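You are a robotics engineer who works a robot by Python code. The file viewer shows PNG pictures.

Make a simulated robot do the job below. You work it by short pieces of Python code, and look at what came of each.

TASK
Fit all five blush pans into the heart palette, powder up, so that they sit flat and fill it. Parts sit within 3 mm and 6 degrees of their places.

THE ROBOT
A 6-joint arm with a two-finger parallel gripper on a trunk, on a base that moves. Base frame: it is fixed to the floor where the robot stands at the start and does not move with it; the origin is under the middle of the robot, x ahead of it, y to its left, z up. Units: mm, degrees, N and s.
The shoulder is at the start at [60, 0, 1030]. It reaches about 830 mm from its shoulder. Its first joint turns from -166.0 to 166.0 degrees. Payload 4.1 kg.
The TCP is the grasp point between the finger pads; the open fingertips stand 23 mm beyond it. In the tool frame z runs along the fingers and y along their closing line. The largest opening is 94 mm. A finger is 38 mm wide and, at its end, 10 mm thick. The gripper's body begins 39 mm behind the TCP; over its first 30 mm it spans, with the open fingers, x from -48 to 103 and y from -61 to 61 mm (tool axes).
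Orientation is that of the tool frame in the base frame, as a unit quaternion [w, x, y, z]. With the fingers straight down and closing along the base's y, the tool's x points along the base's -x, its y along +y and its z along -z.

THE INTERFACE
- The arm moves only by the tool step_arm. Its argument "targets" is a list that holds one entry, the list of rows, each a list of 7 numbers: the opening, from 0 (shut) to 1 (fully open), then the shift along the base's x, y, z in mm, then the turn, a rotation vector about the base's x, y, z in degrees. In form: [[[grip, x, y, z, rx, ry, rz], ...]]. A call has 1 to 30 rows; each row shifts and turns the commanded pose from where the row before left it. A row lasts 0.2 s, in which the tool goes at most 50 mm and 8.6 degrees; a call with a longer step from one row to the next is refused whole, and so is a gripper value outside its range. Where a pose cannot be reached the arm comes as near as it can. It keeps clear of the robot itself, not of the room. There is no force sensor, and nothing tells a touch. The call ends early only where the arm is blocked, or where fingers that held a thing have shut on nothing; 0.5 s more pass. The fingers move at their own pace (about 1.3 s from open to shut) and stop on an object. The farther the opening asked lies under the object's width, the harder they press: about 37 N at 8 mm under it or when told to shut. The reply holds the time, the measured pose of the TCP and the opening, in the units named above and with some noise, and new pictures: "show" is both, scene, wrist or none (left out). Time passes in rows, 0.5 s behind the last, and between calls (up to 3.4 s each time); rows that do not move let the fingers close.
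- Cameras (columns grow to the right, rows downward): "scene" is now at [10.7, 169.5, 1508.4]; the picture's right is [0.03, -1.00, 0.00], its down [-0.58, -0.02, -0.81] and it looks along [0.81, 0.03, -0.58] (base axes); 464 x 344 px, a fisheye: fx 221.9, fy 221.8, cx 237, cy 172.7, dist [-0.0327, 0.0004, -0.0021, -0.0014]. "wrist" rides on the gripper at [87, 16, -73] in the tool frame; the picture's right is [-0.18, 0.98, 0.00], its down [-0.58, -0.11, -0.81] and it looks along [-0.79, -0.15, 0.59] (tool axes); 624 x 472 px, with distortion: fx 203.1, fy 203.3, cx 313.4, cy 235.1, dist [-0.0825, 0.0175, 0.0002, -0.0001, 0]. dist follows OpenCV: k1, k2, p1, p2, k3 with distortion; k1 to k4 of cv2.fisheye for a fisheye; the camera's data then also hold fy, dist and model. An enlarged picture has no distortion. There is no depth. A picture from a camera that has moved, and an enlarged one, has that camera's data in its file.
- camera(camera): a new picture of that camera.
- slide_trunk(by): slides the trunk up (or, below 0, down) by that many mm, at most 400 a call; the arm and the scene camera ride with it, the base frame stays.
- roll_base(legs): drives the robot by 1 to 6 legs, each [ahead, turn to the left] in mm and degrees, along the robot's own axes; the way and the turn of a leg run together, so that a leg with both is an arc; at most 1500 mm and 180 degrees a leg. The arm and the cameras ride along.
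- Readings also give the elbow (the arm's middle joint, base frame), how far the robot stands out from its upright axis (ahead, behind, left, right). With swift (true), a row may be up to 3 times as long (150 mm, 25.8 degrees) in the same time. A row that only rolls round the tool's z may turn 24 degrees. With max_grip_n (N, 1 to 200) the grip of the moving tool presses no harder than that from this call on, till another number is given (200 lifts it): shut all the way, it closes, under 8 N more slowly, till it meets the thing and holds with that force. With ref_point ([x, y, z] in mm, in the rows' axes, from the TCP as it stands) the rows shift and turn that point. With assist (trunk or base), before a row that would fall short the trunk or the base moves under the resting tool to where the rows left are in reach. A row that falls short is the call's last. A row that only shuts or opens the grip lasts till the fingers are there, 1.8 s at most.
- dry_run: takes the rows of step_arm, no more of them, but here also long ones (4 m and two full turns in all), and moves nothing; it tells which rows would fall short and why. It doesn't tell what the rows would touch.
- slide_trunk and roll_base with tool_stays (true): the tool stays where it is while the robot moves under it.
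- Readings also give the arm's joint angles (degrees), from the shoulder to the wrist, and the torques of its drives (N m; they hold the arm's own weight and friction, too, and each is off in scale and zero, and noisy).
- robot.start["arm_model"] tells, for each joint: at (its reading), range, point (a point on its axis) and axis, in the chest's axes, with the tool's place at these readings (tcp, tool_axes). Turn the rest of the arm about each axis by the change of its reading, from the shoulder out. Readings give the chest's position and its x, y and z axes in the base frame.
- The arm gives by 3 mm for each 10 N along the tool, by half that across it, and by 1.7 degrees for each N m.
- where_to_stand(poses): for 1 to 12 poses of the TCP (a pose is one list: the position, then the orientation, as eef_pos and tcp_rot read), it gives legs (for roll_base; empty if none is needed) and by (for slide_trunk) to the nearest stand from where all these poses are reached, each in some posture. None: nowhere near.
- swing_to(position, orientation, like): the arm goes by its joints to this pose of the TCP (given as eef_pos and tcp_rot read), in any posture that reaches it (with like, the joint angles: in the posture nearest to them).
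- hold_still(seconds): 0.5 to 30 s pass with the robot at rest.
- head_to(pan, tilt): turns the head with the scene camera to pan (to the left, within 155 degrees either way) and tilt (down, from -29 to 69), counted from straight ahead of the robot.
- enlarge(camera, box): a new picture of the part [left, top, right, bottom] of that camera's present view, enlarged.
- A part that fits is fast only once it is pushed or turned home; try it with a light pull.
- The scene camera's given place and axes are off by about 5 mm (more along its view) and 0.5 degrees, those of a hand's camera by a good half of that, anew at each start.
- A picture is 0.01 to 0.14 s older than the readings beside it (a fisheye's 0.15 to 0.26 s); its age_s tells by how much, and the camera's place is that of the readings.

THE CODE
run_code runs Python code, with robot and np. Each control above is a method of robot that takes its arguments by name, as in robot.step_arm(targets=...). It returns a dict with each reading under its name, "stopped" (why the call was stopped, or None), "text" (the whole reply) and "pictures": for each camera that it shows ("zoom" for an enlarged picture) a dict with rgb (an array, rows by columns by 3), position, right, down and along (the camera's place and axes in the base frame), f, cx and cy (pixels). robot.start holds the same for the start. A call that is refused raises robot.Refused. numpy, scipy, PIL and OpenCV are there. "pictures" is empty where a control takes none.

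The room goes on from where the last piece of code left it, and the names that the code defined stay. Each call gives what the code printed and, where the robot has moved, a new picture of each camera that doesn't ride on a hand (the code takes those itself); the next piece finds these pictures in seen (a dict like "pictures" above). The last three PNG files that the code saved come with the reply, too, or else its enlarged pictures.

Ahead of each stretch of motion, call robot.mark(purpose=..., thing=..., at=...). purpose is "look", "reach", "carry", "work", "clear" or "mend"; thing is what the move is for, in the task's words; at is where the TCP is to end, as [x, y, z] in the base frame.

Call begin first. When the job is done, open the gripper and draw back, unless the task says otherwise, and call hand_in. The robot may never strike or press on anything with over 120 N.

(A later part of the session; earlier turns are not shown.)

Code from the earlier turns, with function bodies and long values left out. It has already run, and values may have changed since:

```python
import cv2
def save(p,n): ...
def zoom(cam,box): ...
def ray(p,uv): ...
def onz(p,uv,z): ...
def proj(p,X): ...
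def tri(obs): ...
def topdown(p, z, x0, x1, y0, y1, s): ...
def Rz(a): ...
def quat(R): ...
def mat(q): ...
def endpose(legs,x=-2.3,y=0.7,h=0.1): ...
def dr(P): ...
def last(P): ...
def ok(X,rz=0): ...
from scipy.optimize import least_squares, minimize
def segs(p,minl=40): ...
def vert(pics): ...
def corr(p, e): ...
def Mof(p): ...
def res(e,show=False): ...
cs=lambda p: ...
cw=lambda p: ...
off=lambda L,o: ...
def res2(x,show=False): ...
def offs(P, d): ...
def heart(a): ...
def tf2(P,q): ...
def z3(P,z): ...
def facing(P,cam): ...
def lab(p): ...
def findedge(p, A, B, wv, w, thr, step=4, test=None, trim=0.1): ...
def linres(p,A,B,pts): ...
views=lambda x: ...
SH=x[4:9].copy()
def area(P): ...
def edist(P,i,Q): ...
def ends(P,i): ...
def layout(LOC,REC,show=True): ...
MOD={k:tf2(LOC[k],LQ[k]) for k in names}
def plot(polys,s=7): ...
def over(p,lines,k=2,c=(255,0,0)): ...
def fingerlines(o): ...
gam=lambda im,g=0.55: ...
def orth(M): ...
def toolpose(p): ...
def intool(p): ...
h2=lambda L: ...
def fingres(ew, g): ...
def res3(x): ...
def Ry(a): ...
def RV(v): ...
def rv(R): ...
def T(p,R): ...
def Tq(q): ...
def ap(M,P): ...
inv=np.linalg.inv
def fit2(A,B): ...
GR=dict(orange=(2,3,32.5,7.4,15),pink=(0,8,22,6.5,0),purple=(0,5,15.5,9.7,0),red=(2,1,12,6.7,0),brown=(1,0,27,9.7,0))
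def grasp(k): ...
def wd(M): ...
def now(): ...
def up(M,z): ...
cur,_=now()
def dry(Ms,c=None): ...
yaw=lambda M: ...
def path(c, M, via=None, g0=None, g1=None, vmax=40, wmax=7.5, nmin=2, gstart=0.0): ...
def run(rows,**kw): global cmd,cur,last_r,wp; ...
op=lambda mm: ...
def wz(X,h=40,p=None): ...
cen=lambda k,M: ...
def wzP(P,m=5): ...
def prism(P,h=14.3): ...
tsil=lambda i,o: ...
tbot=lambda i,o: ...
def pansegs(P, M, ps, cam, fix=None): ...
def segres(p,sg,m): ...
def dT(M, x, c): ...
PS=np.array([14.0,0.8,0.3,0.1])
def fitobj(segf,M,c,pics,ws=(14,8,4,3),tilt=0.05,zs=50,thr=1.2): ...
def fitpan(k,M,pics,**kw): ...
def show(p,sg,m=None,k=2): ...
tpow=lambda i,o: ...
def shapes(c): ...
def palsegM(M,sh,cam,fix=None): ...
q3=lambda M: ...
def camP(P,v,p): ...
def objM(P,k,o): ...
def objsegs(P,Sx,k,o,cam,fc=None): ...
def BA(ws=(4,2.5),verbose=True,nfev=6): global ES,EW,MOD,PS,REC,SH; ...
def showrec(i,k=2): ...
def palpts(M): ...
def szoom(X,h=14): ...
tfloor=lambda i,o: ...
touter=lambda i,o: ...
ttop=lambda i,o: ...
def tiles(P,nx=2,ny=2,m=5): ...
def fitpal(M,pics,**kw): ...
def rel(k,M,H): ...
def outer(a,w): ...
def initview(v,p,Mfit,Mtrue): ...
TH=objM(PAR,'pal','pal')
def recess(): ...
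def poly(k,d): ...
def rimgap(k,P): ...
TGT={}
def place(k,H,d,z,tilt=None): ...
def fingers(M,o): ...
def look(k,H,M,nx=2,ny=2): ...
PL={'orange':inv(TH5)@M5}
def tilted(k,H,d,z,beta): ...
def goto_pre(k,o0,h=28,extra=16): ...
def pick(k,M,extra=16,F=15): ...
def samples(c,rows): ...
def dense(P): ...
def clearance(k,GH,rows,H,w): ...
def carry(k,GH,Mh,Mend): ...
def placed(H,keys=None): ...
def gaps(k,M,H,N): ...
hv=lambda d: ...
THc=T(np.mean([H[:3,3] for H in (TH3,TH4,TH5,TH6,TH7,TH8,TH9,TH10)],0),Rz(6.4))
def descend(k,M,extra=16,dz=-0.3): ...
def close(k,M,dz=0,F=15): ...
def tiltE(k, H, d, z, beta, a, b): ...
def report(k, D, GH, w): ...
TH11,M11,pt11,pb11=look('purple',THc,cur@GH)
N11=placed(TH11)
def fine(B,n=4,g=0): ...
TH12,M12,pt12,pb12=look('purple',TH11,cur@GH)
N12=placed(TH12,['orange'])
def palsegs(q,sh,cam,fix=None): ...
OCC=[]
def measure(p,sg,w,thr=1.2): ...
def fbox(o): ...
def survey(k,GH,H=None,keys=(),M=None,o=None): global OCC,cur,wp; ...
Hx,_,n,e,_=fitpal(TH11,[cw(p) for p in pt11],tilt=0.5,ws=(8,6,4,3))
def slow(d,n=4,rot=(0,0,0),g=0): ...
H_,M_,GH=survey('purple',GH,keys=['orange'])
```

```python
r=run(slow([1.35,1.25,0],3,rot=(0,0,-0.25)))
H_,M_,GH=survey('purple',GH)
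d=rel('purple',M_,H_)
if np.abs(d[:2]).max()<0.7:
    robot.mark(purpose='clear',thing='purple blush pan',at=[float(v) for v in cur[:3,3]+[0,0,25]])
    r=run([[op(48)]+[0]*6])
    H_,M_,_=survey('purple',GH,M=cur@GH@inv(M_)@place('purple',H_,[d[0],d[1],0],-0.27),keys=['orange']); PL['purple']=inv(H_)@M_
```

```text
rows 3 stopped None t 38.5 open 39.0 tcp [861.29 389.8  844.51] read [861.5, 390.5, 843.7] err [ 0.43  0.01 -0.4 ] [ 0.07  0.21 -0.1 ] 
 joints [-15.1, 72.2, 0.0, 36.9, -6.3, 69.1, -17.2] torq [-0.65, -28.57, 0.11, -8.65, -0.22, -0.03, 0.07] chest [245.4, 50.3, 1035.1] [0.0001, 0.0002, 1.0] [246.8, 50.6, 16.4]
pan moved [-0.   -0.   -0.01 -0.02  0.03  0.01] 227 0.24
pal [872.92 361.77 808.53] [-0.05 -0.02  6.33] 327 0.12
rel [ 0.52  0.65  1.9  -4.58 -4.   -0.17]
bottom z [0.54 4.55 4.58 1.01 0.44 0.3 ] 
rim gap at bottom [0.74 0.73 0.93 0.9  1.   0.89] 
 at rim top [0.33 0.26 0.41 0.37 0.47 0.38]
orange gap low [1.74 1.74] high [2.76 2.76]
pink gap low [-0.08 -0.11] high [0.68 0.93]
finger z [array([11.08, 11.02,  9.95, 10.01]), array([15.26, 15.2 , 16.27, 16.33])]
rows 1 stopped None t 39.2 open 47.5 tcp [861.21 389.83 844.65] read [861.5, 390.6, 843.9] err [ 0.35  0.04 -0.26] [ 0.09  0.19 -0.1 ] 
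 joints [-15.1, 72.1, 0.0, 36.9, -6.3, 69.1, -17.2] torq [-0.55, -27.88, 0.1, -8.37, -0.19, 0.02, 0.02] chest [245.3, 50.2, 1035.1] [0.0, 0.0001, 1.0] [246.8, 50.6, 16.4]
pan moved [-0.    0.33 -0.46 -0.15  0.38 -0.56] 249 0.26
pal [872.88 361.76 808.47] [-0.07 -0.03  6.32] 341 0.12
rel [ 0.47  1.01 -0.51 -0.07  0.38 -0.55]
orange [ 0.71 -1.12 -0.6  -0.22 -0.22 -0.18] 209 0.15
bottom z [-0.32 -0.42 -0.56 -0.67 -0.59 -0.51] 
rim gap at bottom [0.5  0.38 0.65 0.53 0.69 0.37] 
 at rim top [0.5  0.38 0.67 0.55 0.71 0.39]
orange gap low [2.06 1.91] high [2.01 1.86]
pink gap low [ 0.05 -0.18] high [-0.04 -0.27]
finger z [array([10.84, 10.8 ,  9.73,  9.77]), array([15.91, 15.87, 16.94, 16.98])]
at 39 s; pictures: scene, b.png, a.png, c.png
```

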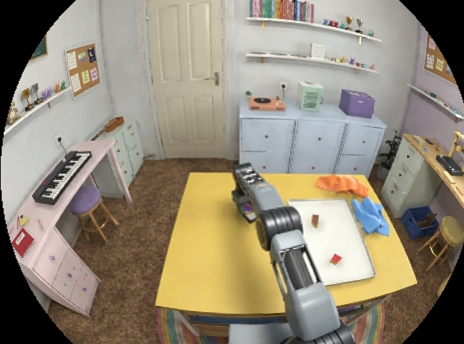

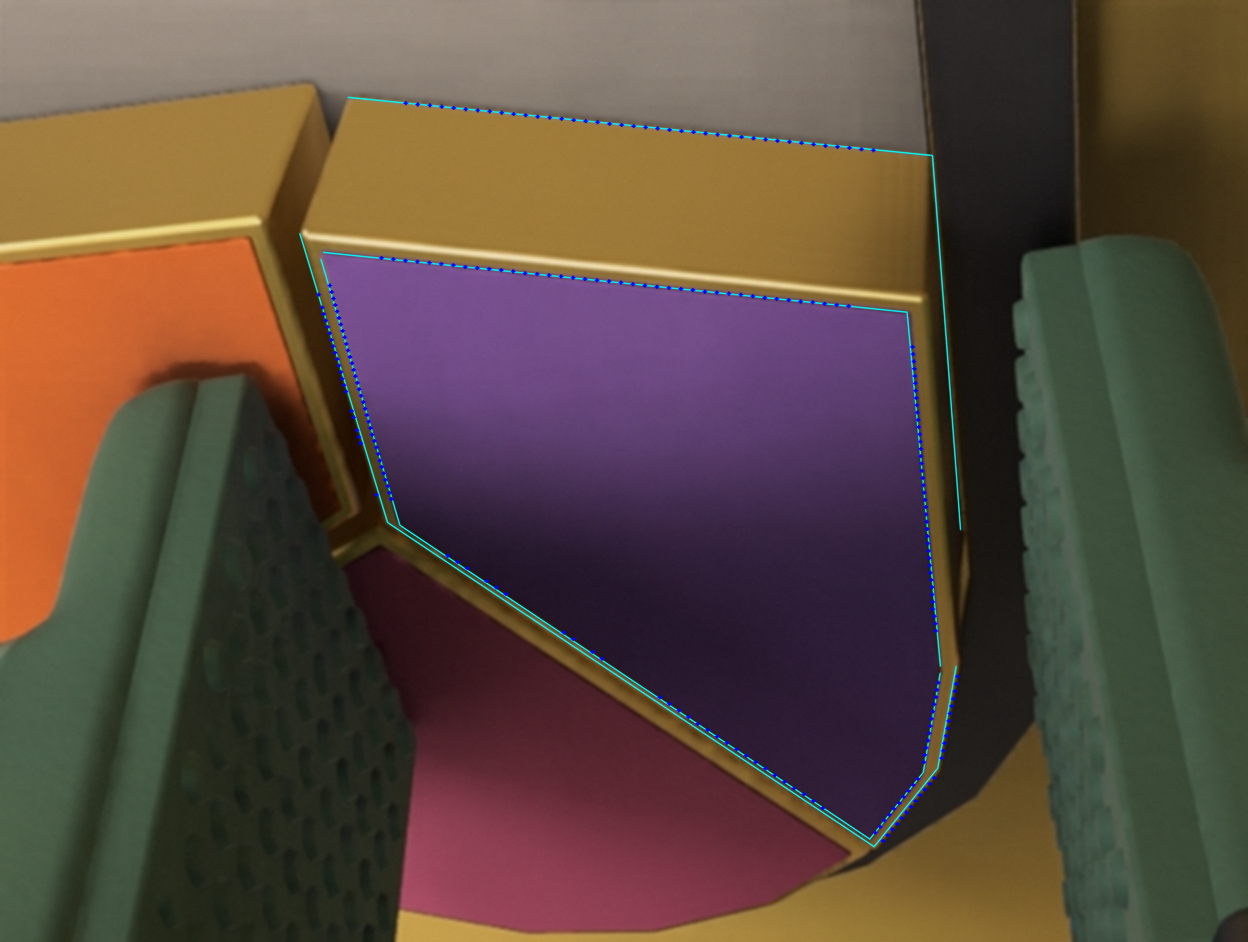

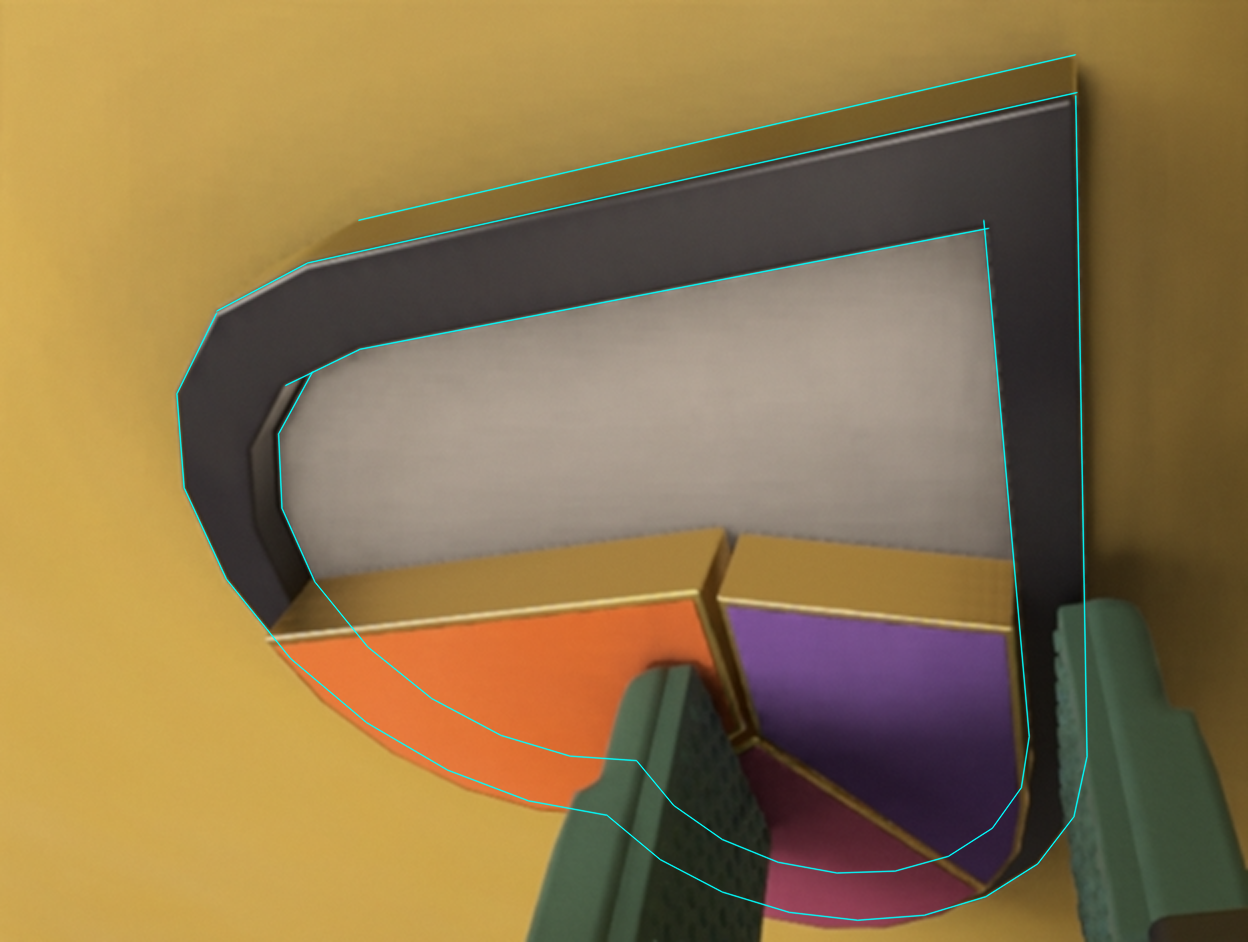

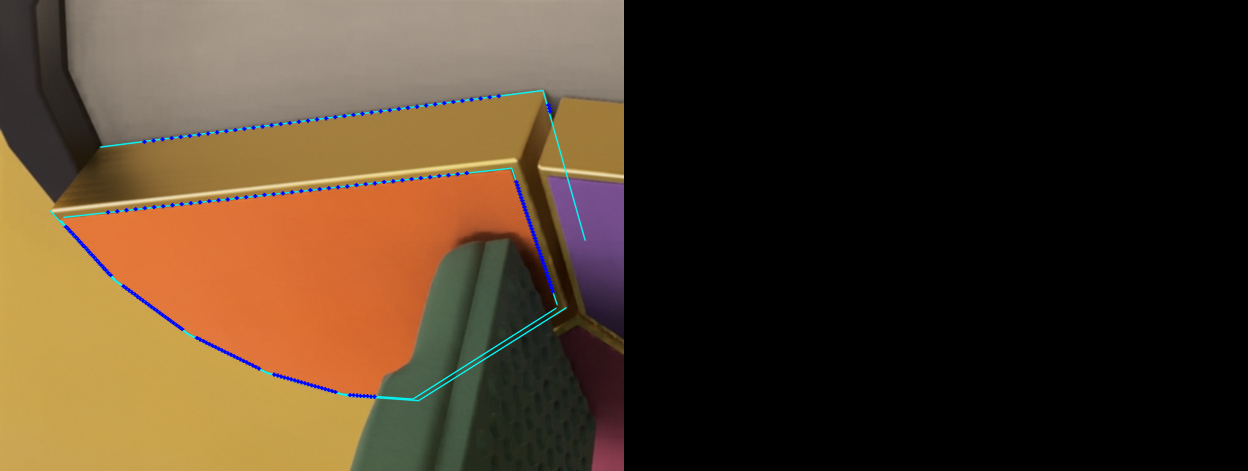

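```python
path.__defaults__=(None,None,None,40,8.3,2,0.0)
GR['red']=(3,0,5.5,7.6,0)
Mr,pr1=goto_pre('red',47.5,h=22)
sp=szoom(TH[:3,3],20); save(cv2.resize(sp['rgb'],None,fx=2,fy=2,interpolation=cv2.INTER_CUBIC),'b.png')
```

```text
every row is in reach [[ 0.51 -0.12 -0.31 12.33  0.01 -0.   -0.13]
 [ 0.51 -3.85 -9.87 22.75  0.19 -0.12 -4.1 ]]
rows 23 stopped None t 44.3 open 55.7 tcp [709.24  -1.27 856.13] read [709.6, -2.2, 857.1] err [ 0.89  0.42 -0.11] [ 0.06  0.17 -0.  ] 
 joints [26.1, 30.2, 0.0, 114.2, -0.2, 36.0, 102.4] torq [-0.75, -18.85, -0.15, -5.99, -0.08, 0.11, 0.07] chest [245.2, 50.0, 1035.1] [-0.0001, -0.0001, 1.0] [246.8, 50.6, 16.4]
[-0.83  0.96  0.49  0.33 -0.17  0.07] 320 0.2247288279445263
at 44 s; pictures: scene, a.png, b.png
```

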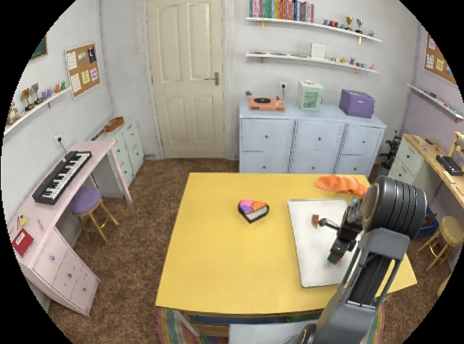

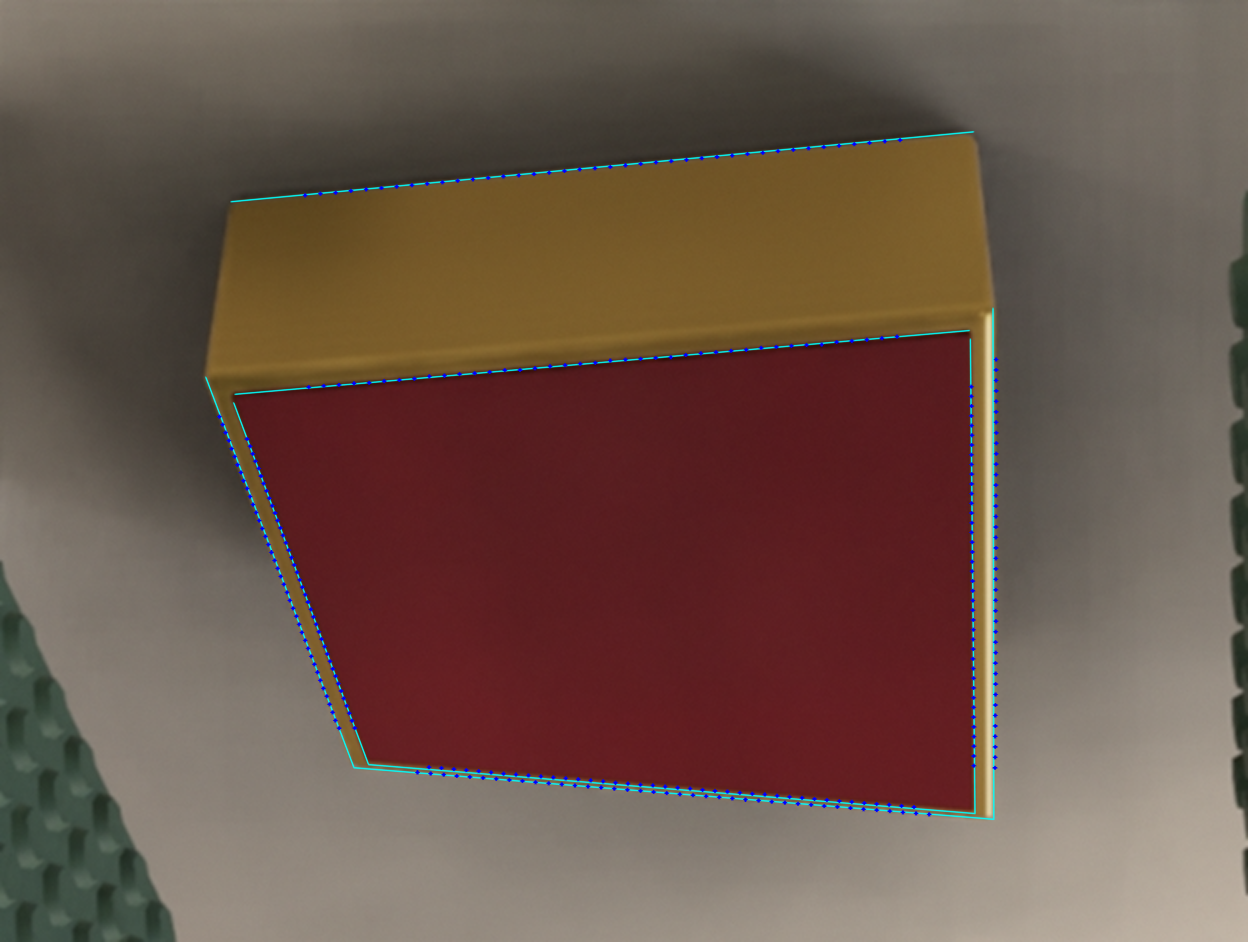

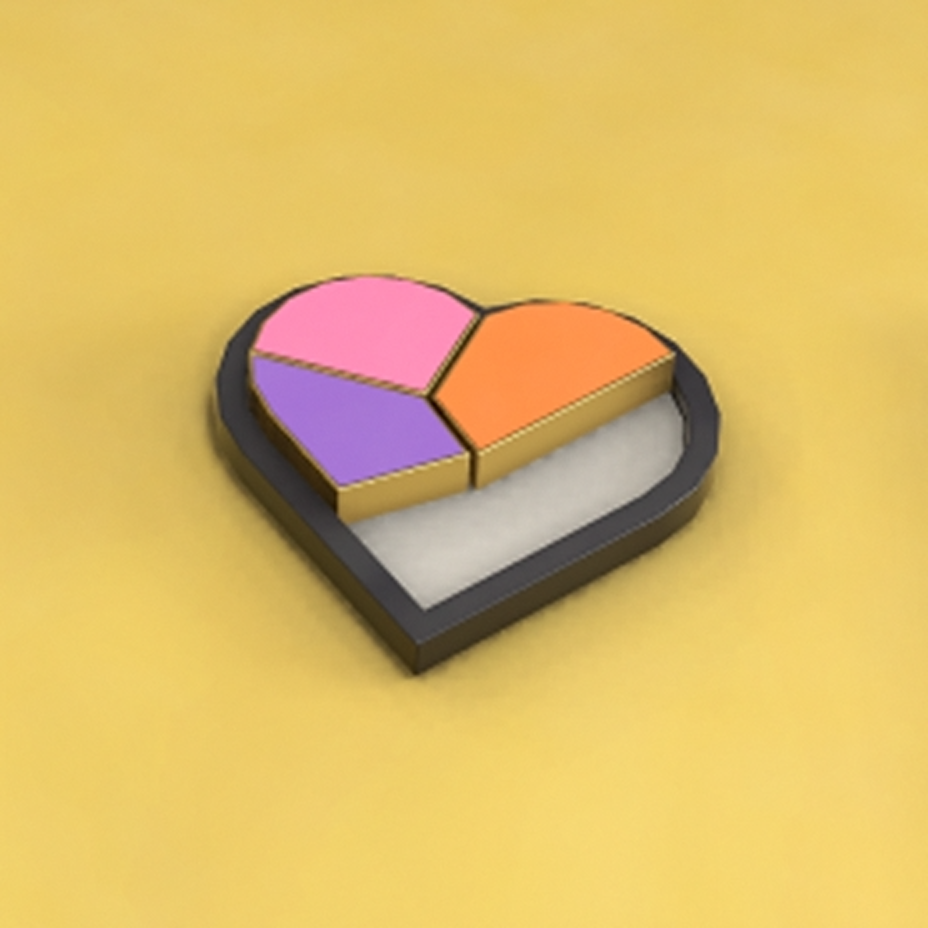

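```python
def refresh(k,M):
    global cur,wp
    wp=robot.camera(camera='wrist')['pictures']['wrist']; old=inv(M)@cur; cur=T(*toolpose(wp))
    p=wzP(ap(M,prism(MOD[k])),9); M2,x,n,e,Ms=fitpan(k,M,[cw(p)],tilt=0.2,ws=(20,12,6,3)); print('settled by',(inv(M2)@cur)[:3,3]-old[:3,3],n,e); return M2
Mr=refresh('red',Mr)
GH,pr2=pick('red',Mr,F=18)
```

```text
settled by [-0.02 -0.1   0.01] 312 0.2560584492072673
rows 4 stopped None t 46.3 open 38.5 tcp [708.36  -0.54 834.63] read [708.0, 0.1, 835.9] err [ 1.45  0.74 -0.01] [-0.21  0.31  0.25] 
 joints [26.0, 32.8, 0.0, 114.9, 0.2, 32.4, 102.2] torq [-0.55, -17.16, -0.07, -5.04, -0.07, 0.05, 0.06] chest [245.2, 50.1, 1035.2] [-0.0001, 0.0, 1.0] [246.8, 50.6, 16.4]
w 39.30206648477547 [ 0.02 -1.45 -0.82 -0.24 -0.01  0.9 ] 254 0.2686451698973823
grasp off [-1.22 -1.26  0.95] [-0.02 -0.15 -0.65]
[[-71.74 -13.23   8.48 -42.36 -39.34   8.56]
 [-46.49  15.17   8.54 -17.12 -10.94   8.62]
 [-53.97  21.81   8.51  -9.64 -17.58   8.64]
 [-79.21  -6.59   8.46 -34.89 -45.98   8.58]]
at 46 s; pictures: scene, a.png
```

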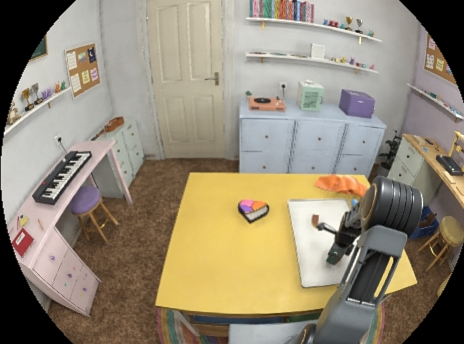

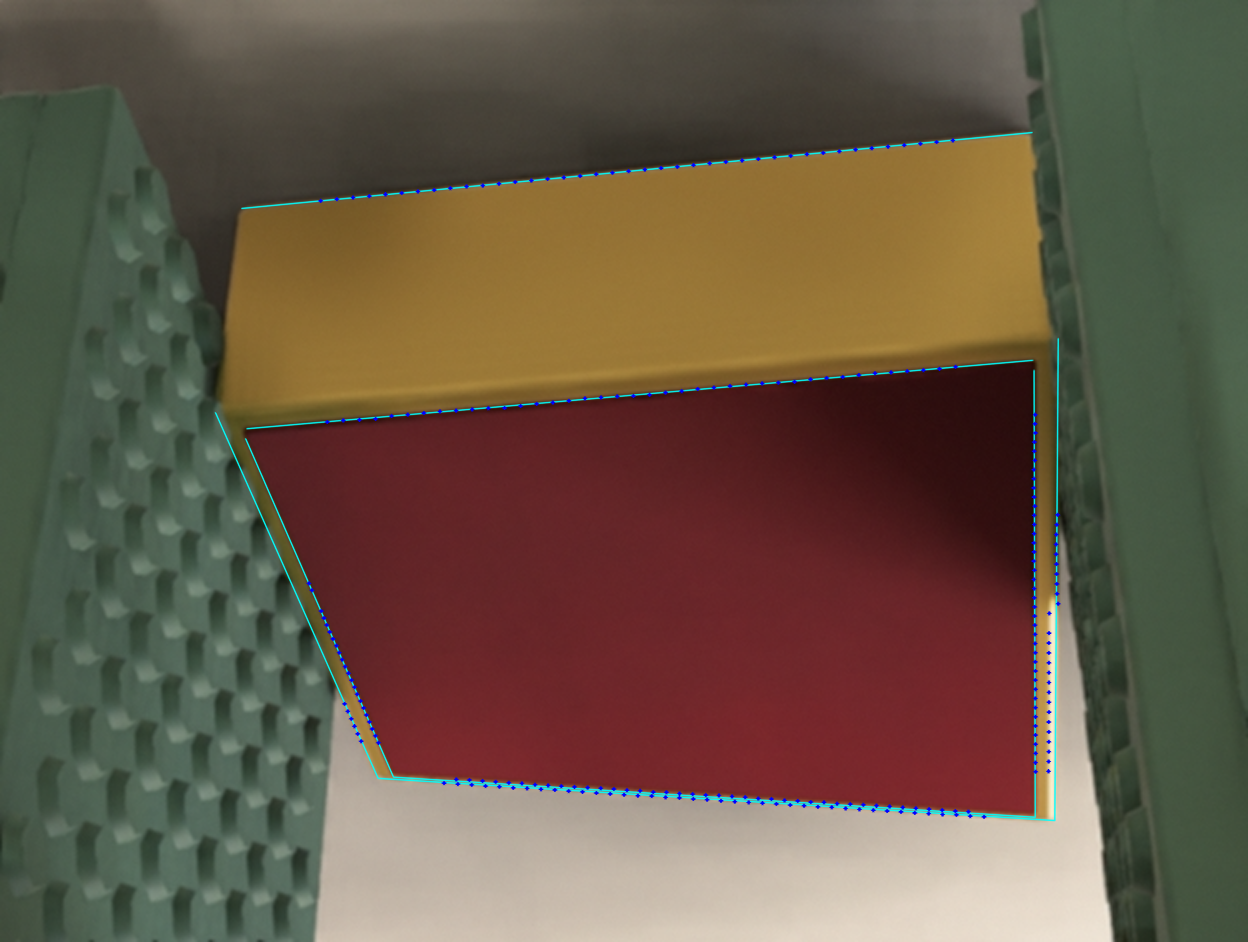

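```python
carry('red',GH,place('red',THc,[-5,-2,0],10.5),place('red',THc,TGT['red'],0))
H_,M_,GH=survey('red',GH,keys=['orange','purple'])
```

```text
every row is in reach {'orange': 4.9, 'pink': 23.5, 'purple': 6.1}
rows 24 stopped None t 51.6 open 38.5 tcp [823.46 340.78 848.64] read [823.6, 340.7, 849.3] err [-0.42 -0.24 -1.33] [ 0.12 -0.43 -0.22] 
 joints [-11.2, 57.1, 0.0, 64.7, -0.2, 58.0, -26.6] torq [-0.41, -25.69, -0.12, -8.53, -0.09, 0.16, 0.11] chest [245.3, 50.2, 1035.1] [0.0, 0.0001, 1.0] [246.8, 50.6, 16.4]
pan moved [-0.06 -0.05 -0.04 -0.09  0.12  0.06] 172 0.16
pal [871.74 361.94 807.54] [-0.52  0.33  6.18] 332 0.32
rel [-5.85 -3.96  9.22  0.4  -0.31 -0.19]
orange [ 1.64 -0.83 -0.94  0.09 -0.31  0.06] 81 0.17
purple [ 0.69  0.72  0.01  0.57  0.79 -0.7 ] 165 0.28
bottom z [9.31 9.43 9.1  9.05] 
rim gap at bottom [-0.29 -0.41 -5.9  -6.02] 
 at rim top [-0.29 -0.41 -5.9  -6.02]
purple gap low [7.94 8.29] high [7.98 8.32]
finger z [array([17.37, 17.85, 17.83, 17.34]), array([17.45, 17.93, 17.96, 17.47])]
at 52 s; pictures: scene, b.png, a.png, c.png
```

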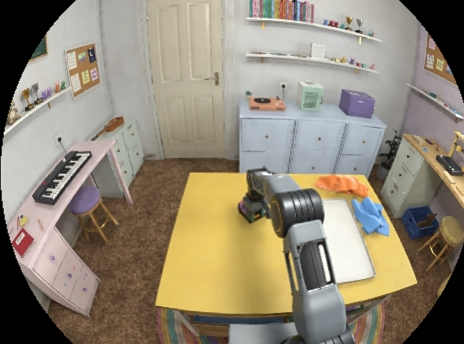

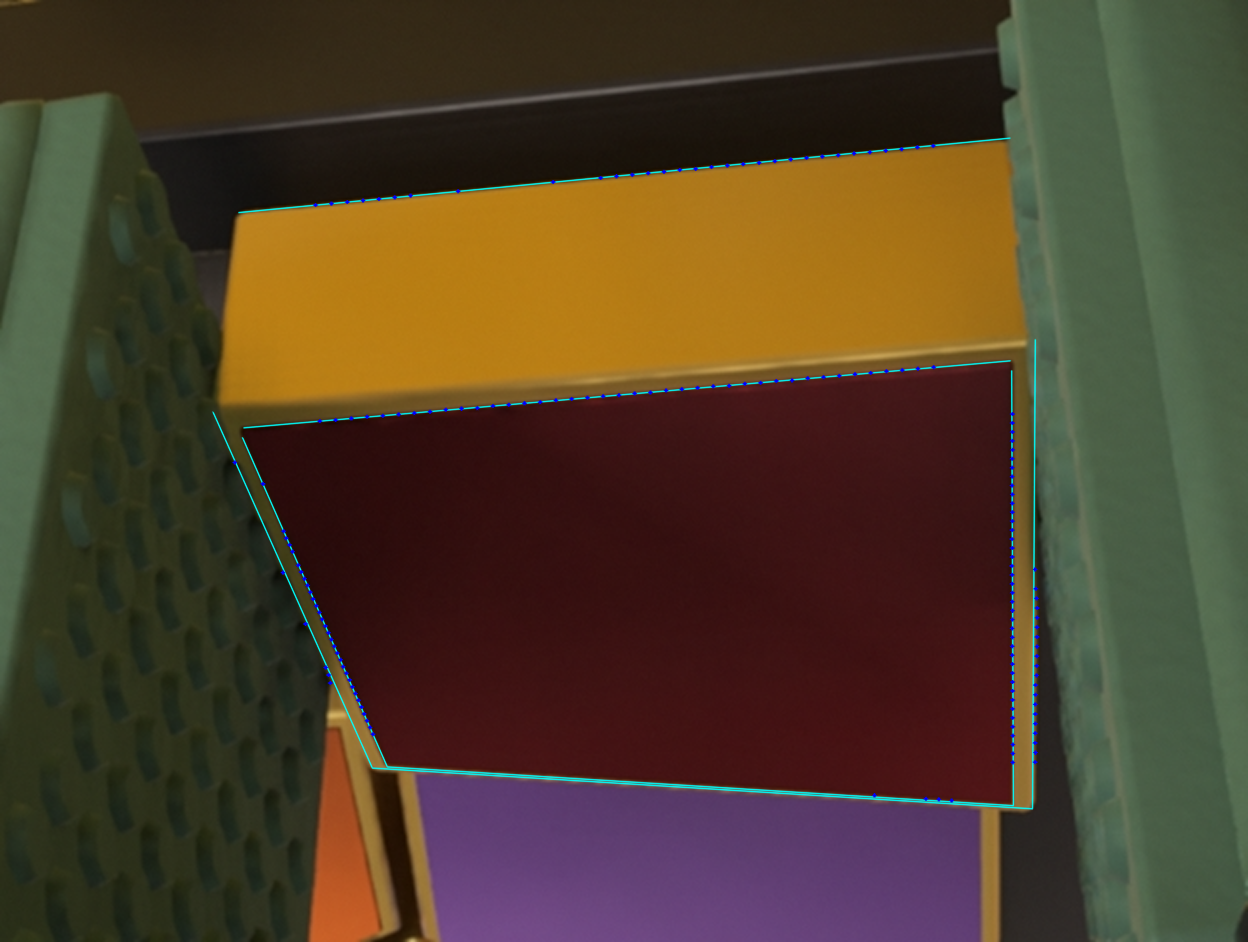

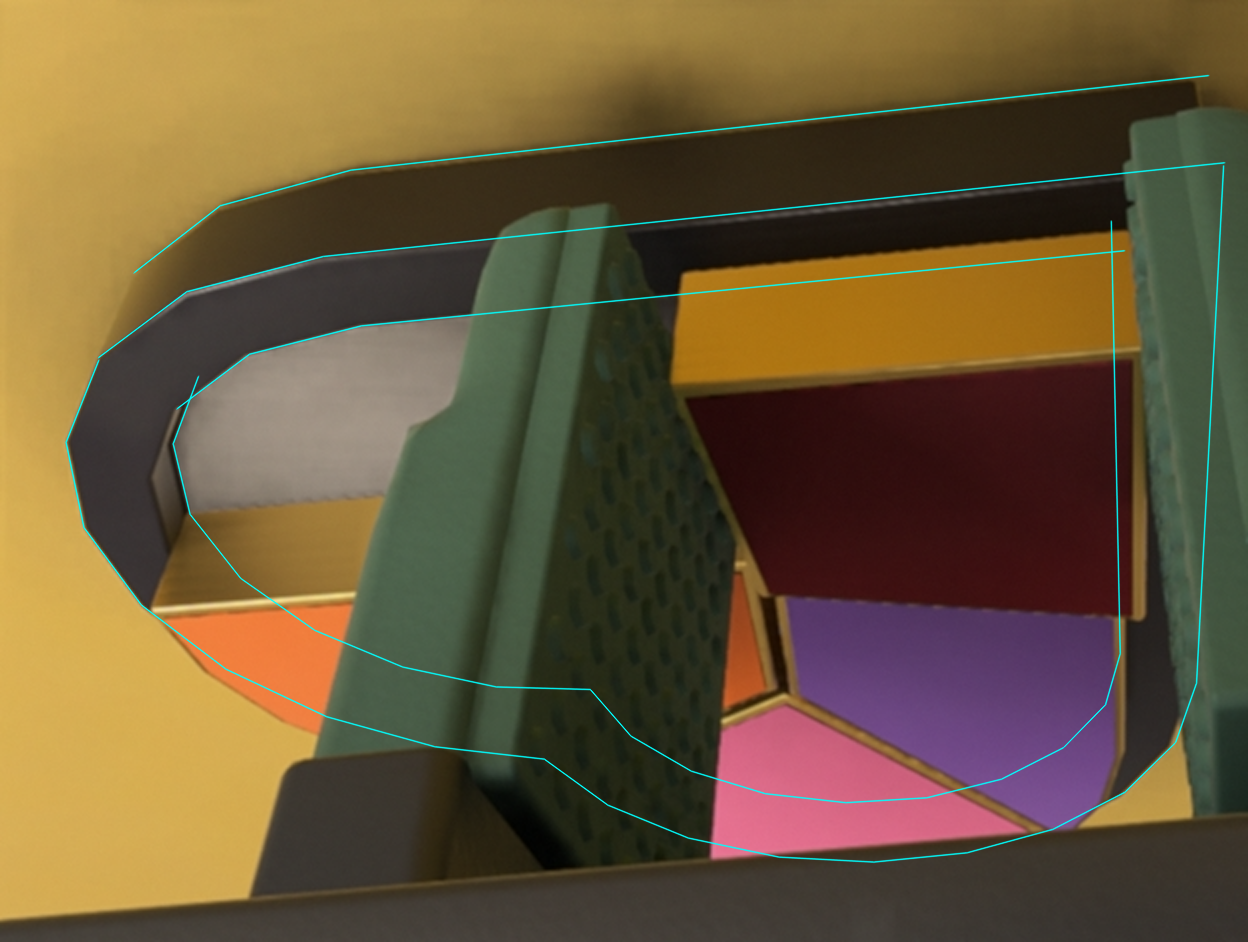

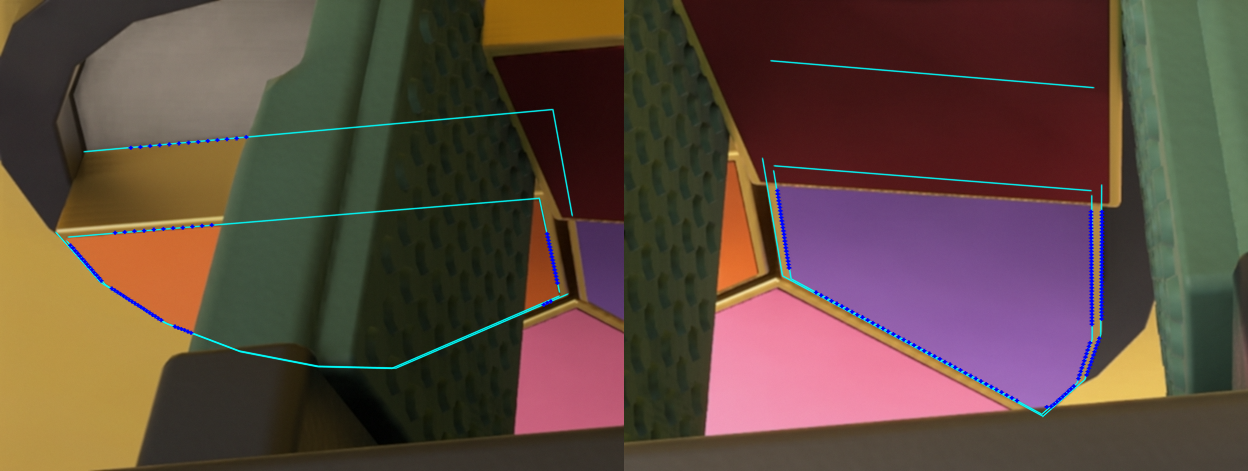

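```python
touter=lambda i,o: i[0]<50 and i[1]>-3 and i[1]<9 and o[2]>16 and o[0]>i[0]+5 and o[1]<16
FL_=-0.27
def flat(k,d): return place(k,np.eye(4),d,FL_)
def hidden(cam,X,PLx,skip):
    # is the point X (palette frame) hidden by a seated pan or the rim?
    d=cam-X; d=d/d[2]; Q=X+d*np.array([0.3,0.8,1.5,2.5,4,5.5,7,9,11,13,14])[:,None]
    for q,M in PLx.items():
        if q==skip: continue
        P=ap(M,z3(MOD[q],0))[:,:2]; ins=np.max([edist(P,i,Q[:,:2]) for i in range(len(P))],0)<0.15
        if (ins&(Q[:,2]<14.3)).any(): return True
    if skip:
        Rc=recess().astype(np.float32)
        if any(cv2.pointPolygonTest(Rc,(float(q[0]),float(q[1])),False)<0 for q in Q if q[2]<5.5): return True
    return False
def visible(p,sg,m,H,PLx,skip):
    cam=ap(inv(H),p['position'])[0]; out=[]
    for s,a in zip(sg,m):
        if len(a):
            X=s[0]+(s[1]-s[0])*np.linspace(0,1,12)[:,None]; uv=proj(p,X); hd=np.array([hidden(cam,x,PLx,skip) for x in ap(inv(H),X)])
            a=a[~hd[np.argmin(np.linalg.norm(a[:,None]-uv[None],axis=2),1)]]
        out.append(a)
    return out
def fitall(H,D,pics,free=0.1,ws=(8,5,3,2.5),tilt=0.15,dof=3):
    ks_=list(D); c=H[:3,3].copy(); H=T(c,Rz(rv(H[:3,:3])[2])); x=np.zeros(6+dof*len(ks_))
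    def st(x):
        PLx={}
        for n,k in enumerate(ks_):
            e=np.r_[x[6+dof*n:6+dof*(n+1)],0,0,0]; d=D[k]+e[:3]; PLx[k]=dT(np.eye(4),np.r_[d[0],d[1],FL_+e[3],e[4],e[5],d[2]],np.r_[MOD[k].mean(0),0])
        return dT(H,x[:6],c),PLx
    def sgs(k,H1,PLx,p,fc=None): return palsegM(H1,SH,p['position'],fc) if k is None else pansegs(MOD[k],H1@PLx[k],PS,p['position'],fc)
    for w in ws:
        H1,PLx=st(x); Ms=[]
        for p in pics:
            for k in [None]+ks_:
                sg,fc=sgs(k,H1,PLx,p); m=visible(p,sg,measure(p,sg,w,1.2),H1,PLx,k)
                if sum(map(len,m)): Ms.append((p,k,fc,m))
        def f(x):
            H1,PLx=st(x); return np.concatenate([segres(p,sgs(k,H1,PLx,p,fc)[0],m) for p,k,fc,m in Ms]+[np.tile(np.r_[x[3:5]/tilt,x[6:]/free]*0.1,100)])
        s=least_squares(f,x,loss='soft_l1' if w>5 else 'cauchy',f_scale=max(0.6,w/5),max_nfev=15); x=s.x
    H1,PLx=st(x); n=sum(sum(map(len,m[3])) for m in Ms)
    print('pal',H1[:3,3],rv(H1[:3,:3]),n,round(float(np.median(abs(s.fun[:n]))),2),{k:rel(k,PLx[k],np.eye(4)) for k in ks_})
    return H1,{k:D[k]+x[6+dof*n:9+dof*n] for n,k in enumerate(ks_)},PLx
def showall(p,H,PLx,k=2):
    sg=palsegM(H,SH,p['position'])[0]
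    for q in PLx: sg+=pansegs(MOD[q],H@PLx[q],PS,p['position'])[0][::2]
    return show(p,sg,None,k)
OCC=[]
D0=dict(orange=np.array([0.4,-1.1,0]),pink=np.array([0.3,0.4,-0.3]),purple=np.array([0.3,0.8,-0.5]))
Hs,DD,PLs=fitall(THc,D0,[cs(sp)],free=2,ws=(6,4,2.5,2))
OCC=fbox(38.5)+[ap(M_,prism(MOD['red']))]
pts_=tiles(palpts(H_)); pa=wzP(palpts(H_),6)
H_,D2,PL=fitall(H_,DD,[cw(p) for p in pts_],free=0.1); OCC=[]
save(showall(cw(pa),H_,PL),'a.png'); print(rel('red',M_,H_)); report('red',inv(H_)@M_,GH,38.5)
```

```text
pal [873.8  360.28 807.73] [ 0.08 -0.01  6.43] 446 0.12 {'orange': array([ 0.33, -0.95, -0.27,  0.  ,  0.  ,  0.08]), 'pink': array([ 0.68,  0.23, -0.27,  0.  ,  0.  , -0.81]), 'purple': array([ 0.51,  1.08, -0.27,  0.  ,  0.  , -0.88])}
pal [872.61 362.06 807.16] [-0.08  0.15  6.4 ] 635 0.33 {'orange': array([ 0.36, -0.91, -0.27,  0.  ,  0.  ,  0.12]), 'pink': array([ 0.95,  0.26, -0.27,  0.  ,  0.  , -0.74]), 'purple': array([ 0.44,  0.86, -0.27,  0.  ,  0.  , -0.77])}
[-6.71 -3.76  9.78 -0.02 -0.11 -0.4 ]
bottom z [9.82 9.77 9.73 9.79] 
rim gap at bottom [-0.96 -1.23 -6.29 -6.57] 
 at rim top [-0.96 -1.23 -6.29 -6.57]
purple gap low [8.36 8.6 ] high [8.36 8.61]
finger z [array([18.14, 18.32, 18.28, 18.09]), array([18.31, 18.5 , 18.54, 18.35])]
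at 52 s; pictures: a.png
```

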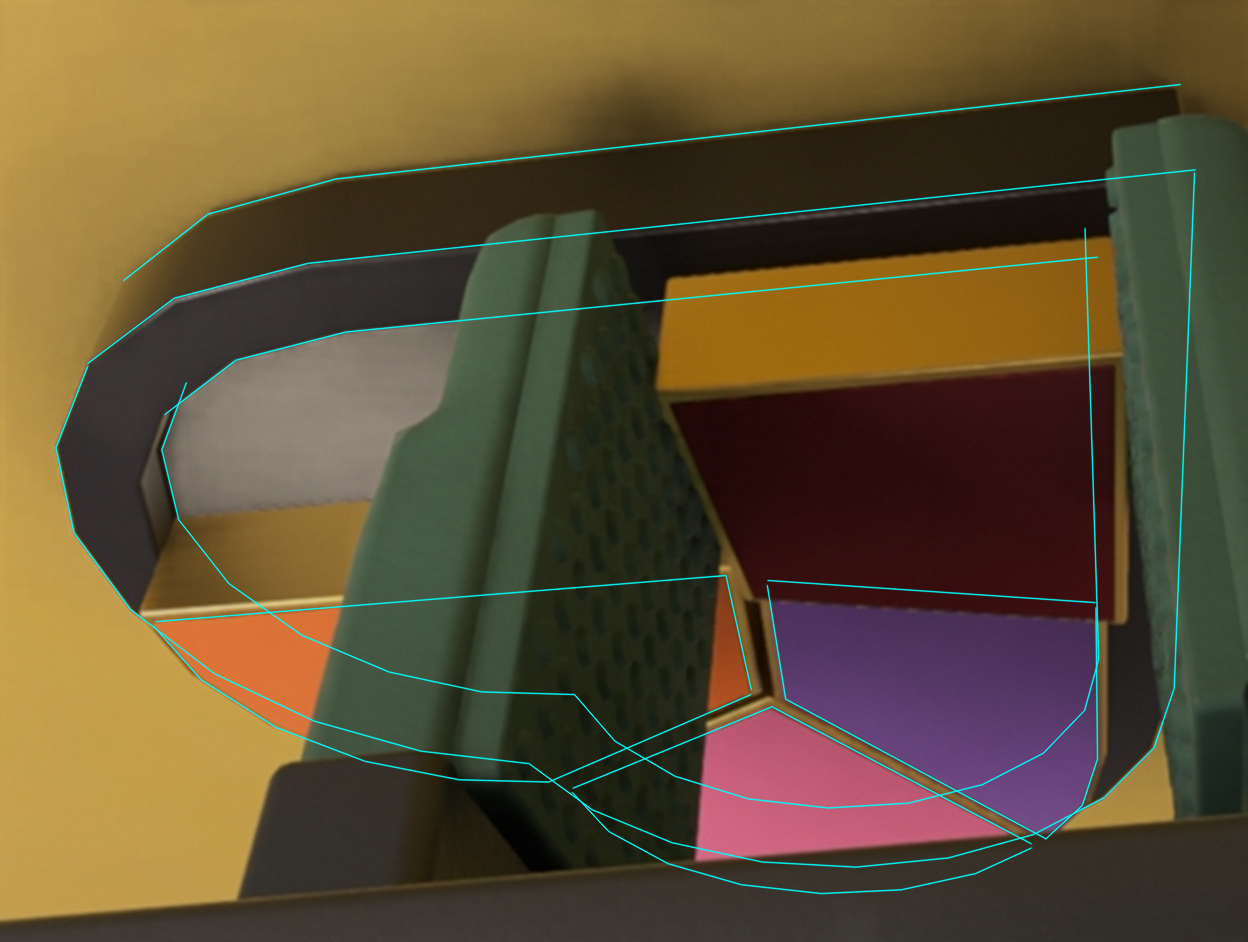

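```python
def survey2(k,GH,M=None,free=0.1):
    global cur,wp,OCC,PL,D2
    wp=robot.camera(camera='wrist')['pictures']['wrist']; cur=T(*toolpose(wp)); M=cur@GH if M is None else M; o=last_r['opening']
    OCC=[]; pb=wzP(ap(M,prism(MOD[k])),10); M1,x,n,e,Ms=fitpan(k,M,[cw(pb)],tilt=5,ws=(18,10,5,3)); print('pan moved',x,n,round(e,2))
    save(show(cw(pb),pansegs(MOD[k],M1,PS,cw(pb)['position'])[0],Ms[0][1]),'b.png')
    OCC=fbox(o)+[ap(M1,prism(MOD[k])),ap(cur,[(x,y,z) for x in (27,-27) for y in (50,-50) for z in (-38,-60)])]
    pts_=tiles(palpts(THc)); pa=wzP(palpts(THc),6)
    H1,_,_=fitall(THc,DD,[cw(pa)],free=0.02,ws=(12,7,4))
    H1,D2,PL=fitall(H1,DD,[cw(p) for p in pts_],free=free); OCC=[]
    save(showall(cw(pa),H1,PL),'a.png'); print('rel',rel(k,M1,H1)); report(k,inv(H1)@M1,inv(cur)@M1,o)
    return H1,M1,inv(cur)@M1
r=run(slow([7.0,2.8,-2.3],5,rot=(0,0,0.3)))
H_,M_,GH=survey2('red',GH)
```

```text
rows 5 stopped None t 52.9 open 38.5 tcp [831.23 345.7  845.32] read [830.3, 344.2, 846.0] err [ 0.7   1.12 -2.35] [-0.06  0.04 -0.03] 
 joints [-11.2, 59.6, 0.0, 60.6, -0.1, 60.1, -27.1] torq [-0.63, -26.92, -0.15, -7.85, -0.03, 0.03, 0.09] chest [245.3, 50.1, 1035.1] [0.0, 0.0001, 1.0] [246.8, 50.6, 16.4]
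pan moved [ 0.07  0.07 -0.1  -0.16 -0.11 -0.05] 184 0.16
pal [873.79 362.98 807.46] [0.03 0.   6.2 ] 383 0.38 {'orange': array([ 0.33, -0.95, -0.27,  0.  ,  0.  ,  0.09]), 'pink': array([ 0.68,  0.23, -0.27,  0.  ,  0.  , -0.81]), 'purple': array([ 0.5 ,  1.08, -0.27,  0.  ,  0.  , -0.88])}
pal [873.56 362.88 807.57] [-0.08  0.13  6.4 ] 595 0.31 {'orange': array([ 0.34, -0.92, -0.27,  0.  ,  0.  ,  0.11]), 'pink': array([ 0.99,  0.25, -0.27,  0.  ,  0.  , -0.76]), 'purple': array([ 0.43,  0.83, -0.27,  0.  ,  0.  , -0.8 ])}
rel [ 0.26 -0.38  5.88 -0.32  0.31  0.03]
bottom z [5.79 5.72 6.01 6.02] 
rim gap at bottom [1.42 1.44 0.88 0.9 ] 
 at rim top [1.42 1.44 0.88 0.9 ]
purple gap low [0.5  1.05] high [0.43 0.99]
finger z [array([14.7 , 14.6 , 14.6 , 14.71]), array([14.67, 14.57, 14.56, 14.66])]
at 53 s; pictures: scene, b.png, a.png
```

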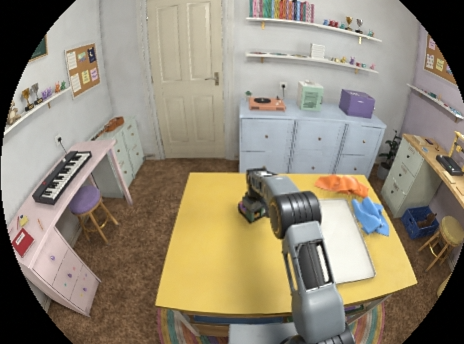

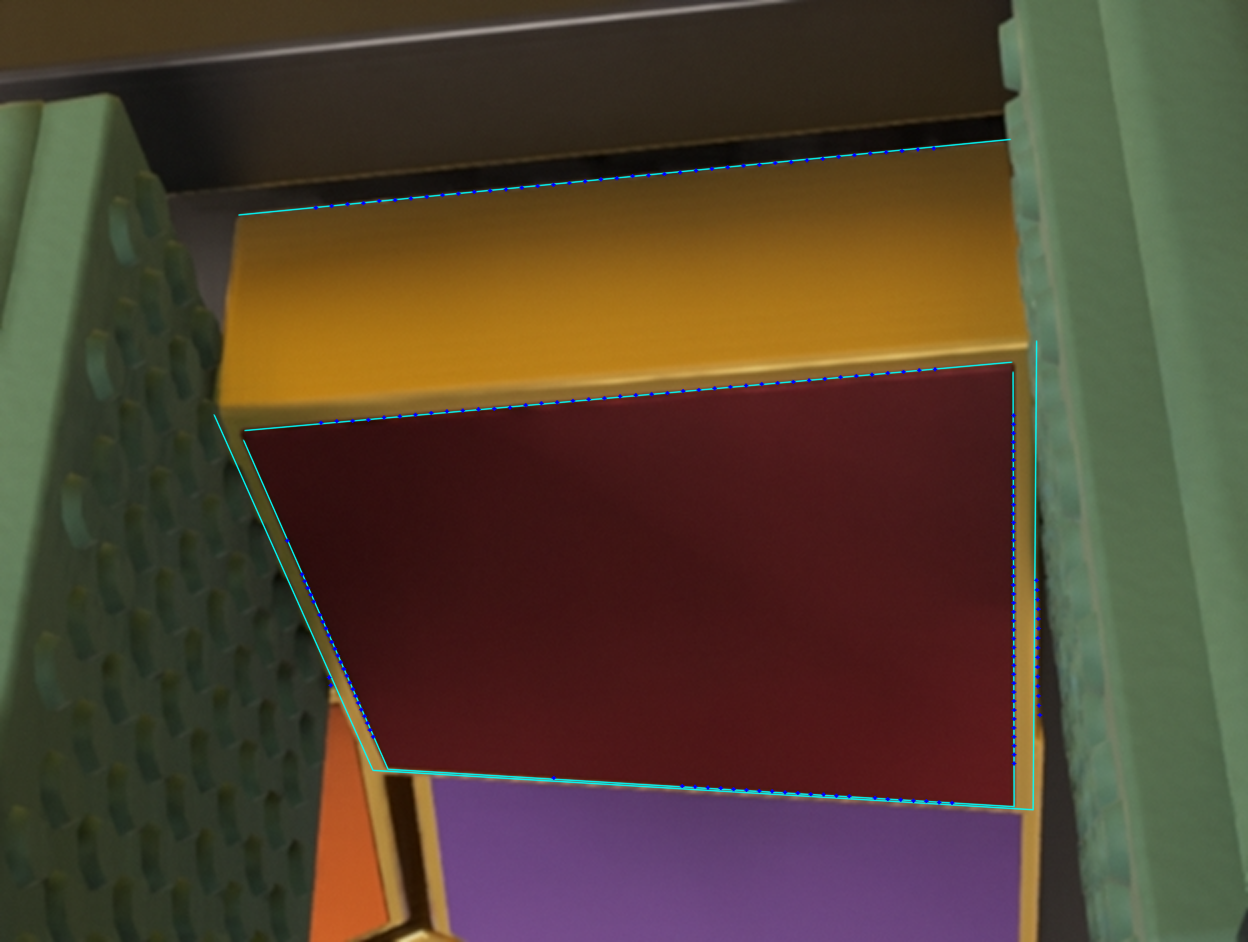

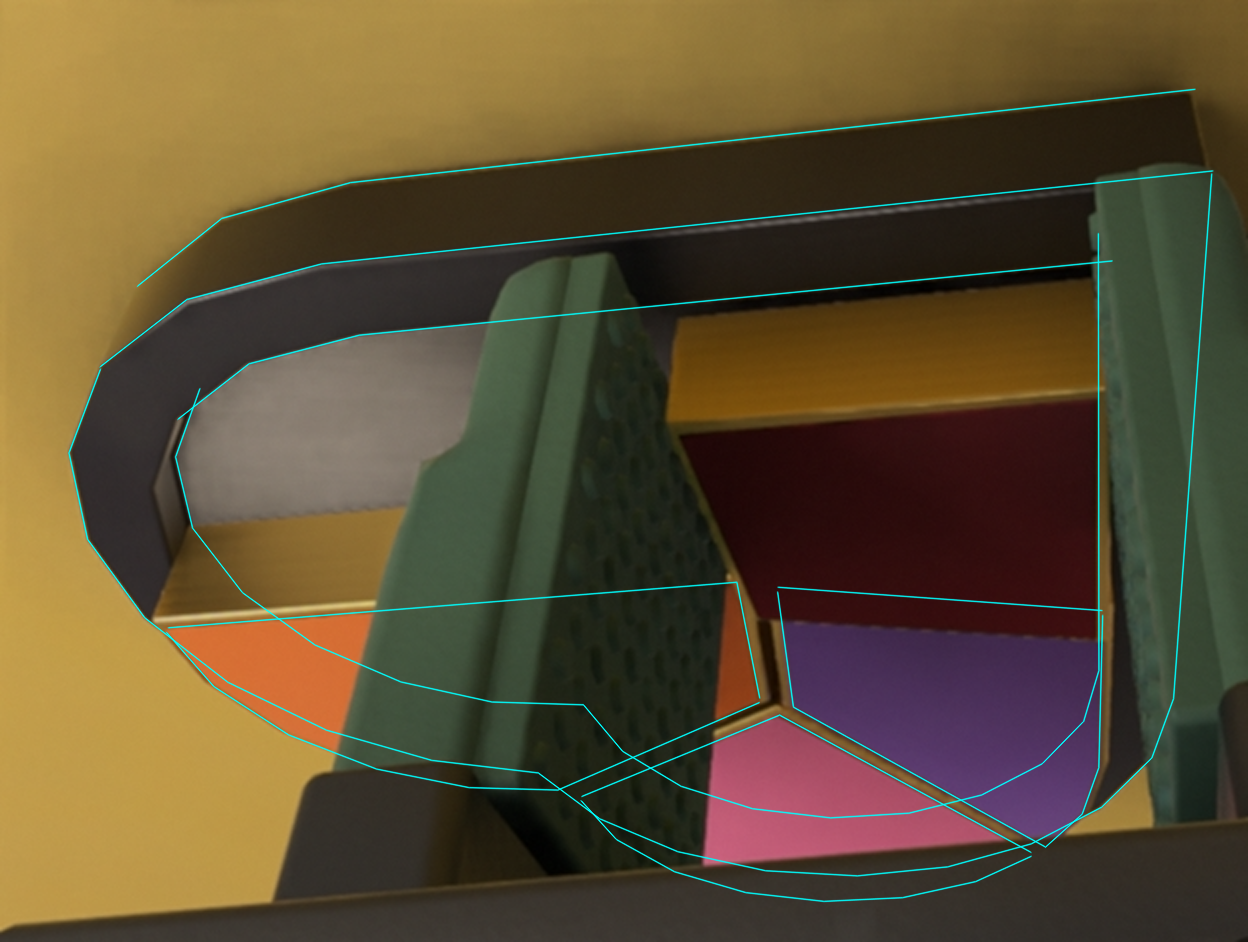

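```python
r=run([[0]+hv(d)+[0,0,0] for d in ([0,0,-1.6],[-0.05,0.05,-1.9],[-0.3,0.25,-1.4],[-0.35,0.3,-0.6])])
H_,M_,GH=survey2('red',GH)
```

```text
rows 4 stopped None t 53.9 open 38.5 tcp [829.7  344.83 841.95] read [830.7, 345.4, 841.0] err [-0.06 -0.27 -0.21] [-0.14  0.11 -0.09] 
 joints [-11.3, 60.0, 0.0, 60.6, -0.1, 59.6, -27.1] torq [-0.72, -26.16, -0.22, -8.39, -0.08, 0.0, 0.04] chest [245.4, 50.2, 1035.1] [0.0001, 0.0001, 1.0] [246.8, 50.6, 16.4]
pan moved [ 3.23  4.7  -4.82  2.06 -2.04 -0.2 ] 174 0.14
pal [872.19 361.74 808.33] [0.02 0.11 6.17] 373 0.35 {'orange': array([ 0.33, -0.95, -0.27,  0.  ,  0.  ,  0.08]), 'pink': array([ 0.68,  0.23, -0.27,  0.  ,  0.  , -0.81]), 'purple': array([ 0.5 ,  1.08, -0.27,  0.  ,  0.  , -0.88])}
pal [871.92 361.63 808.45] [-0.14  0.22  6.31] 550 0.35 {'orange': array([ 0.35, -0.91, -0.27,  0.  ,  0.  ,  0.09]), 'pink': array([ 0.91,  0.21, -0.27,  0.  ,  0.  , -0.76]), 'purple': array([ 0.39,  0.81, -0.27,  0.  ,  0.  , -0.82])}
rel [ 4.45  4.47 -3.24  1.49 -1.95 -0.14]
bottom z [-2.61 -2.47 -4.06 -3.83] 
rim gap at bottom [1.01 0.93 7.35 7.25] 
 at rim top [0.97 0.87 6.95 6.86]
purple gap low [-5.61 -5.15] high [-4.99 -4.53]
finger z [array([10.35, 10.25, 10.25, 10.36]), array([10.34, 10.24, 10.23, 10.34])]
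at 54 s; pictures: scene, b.png, a.png
```

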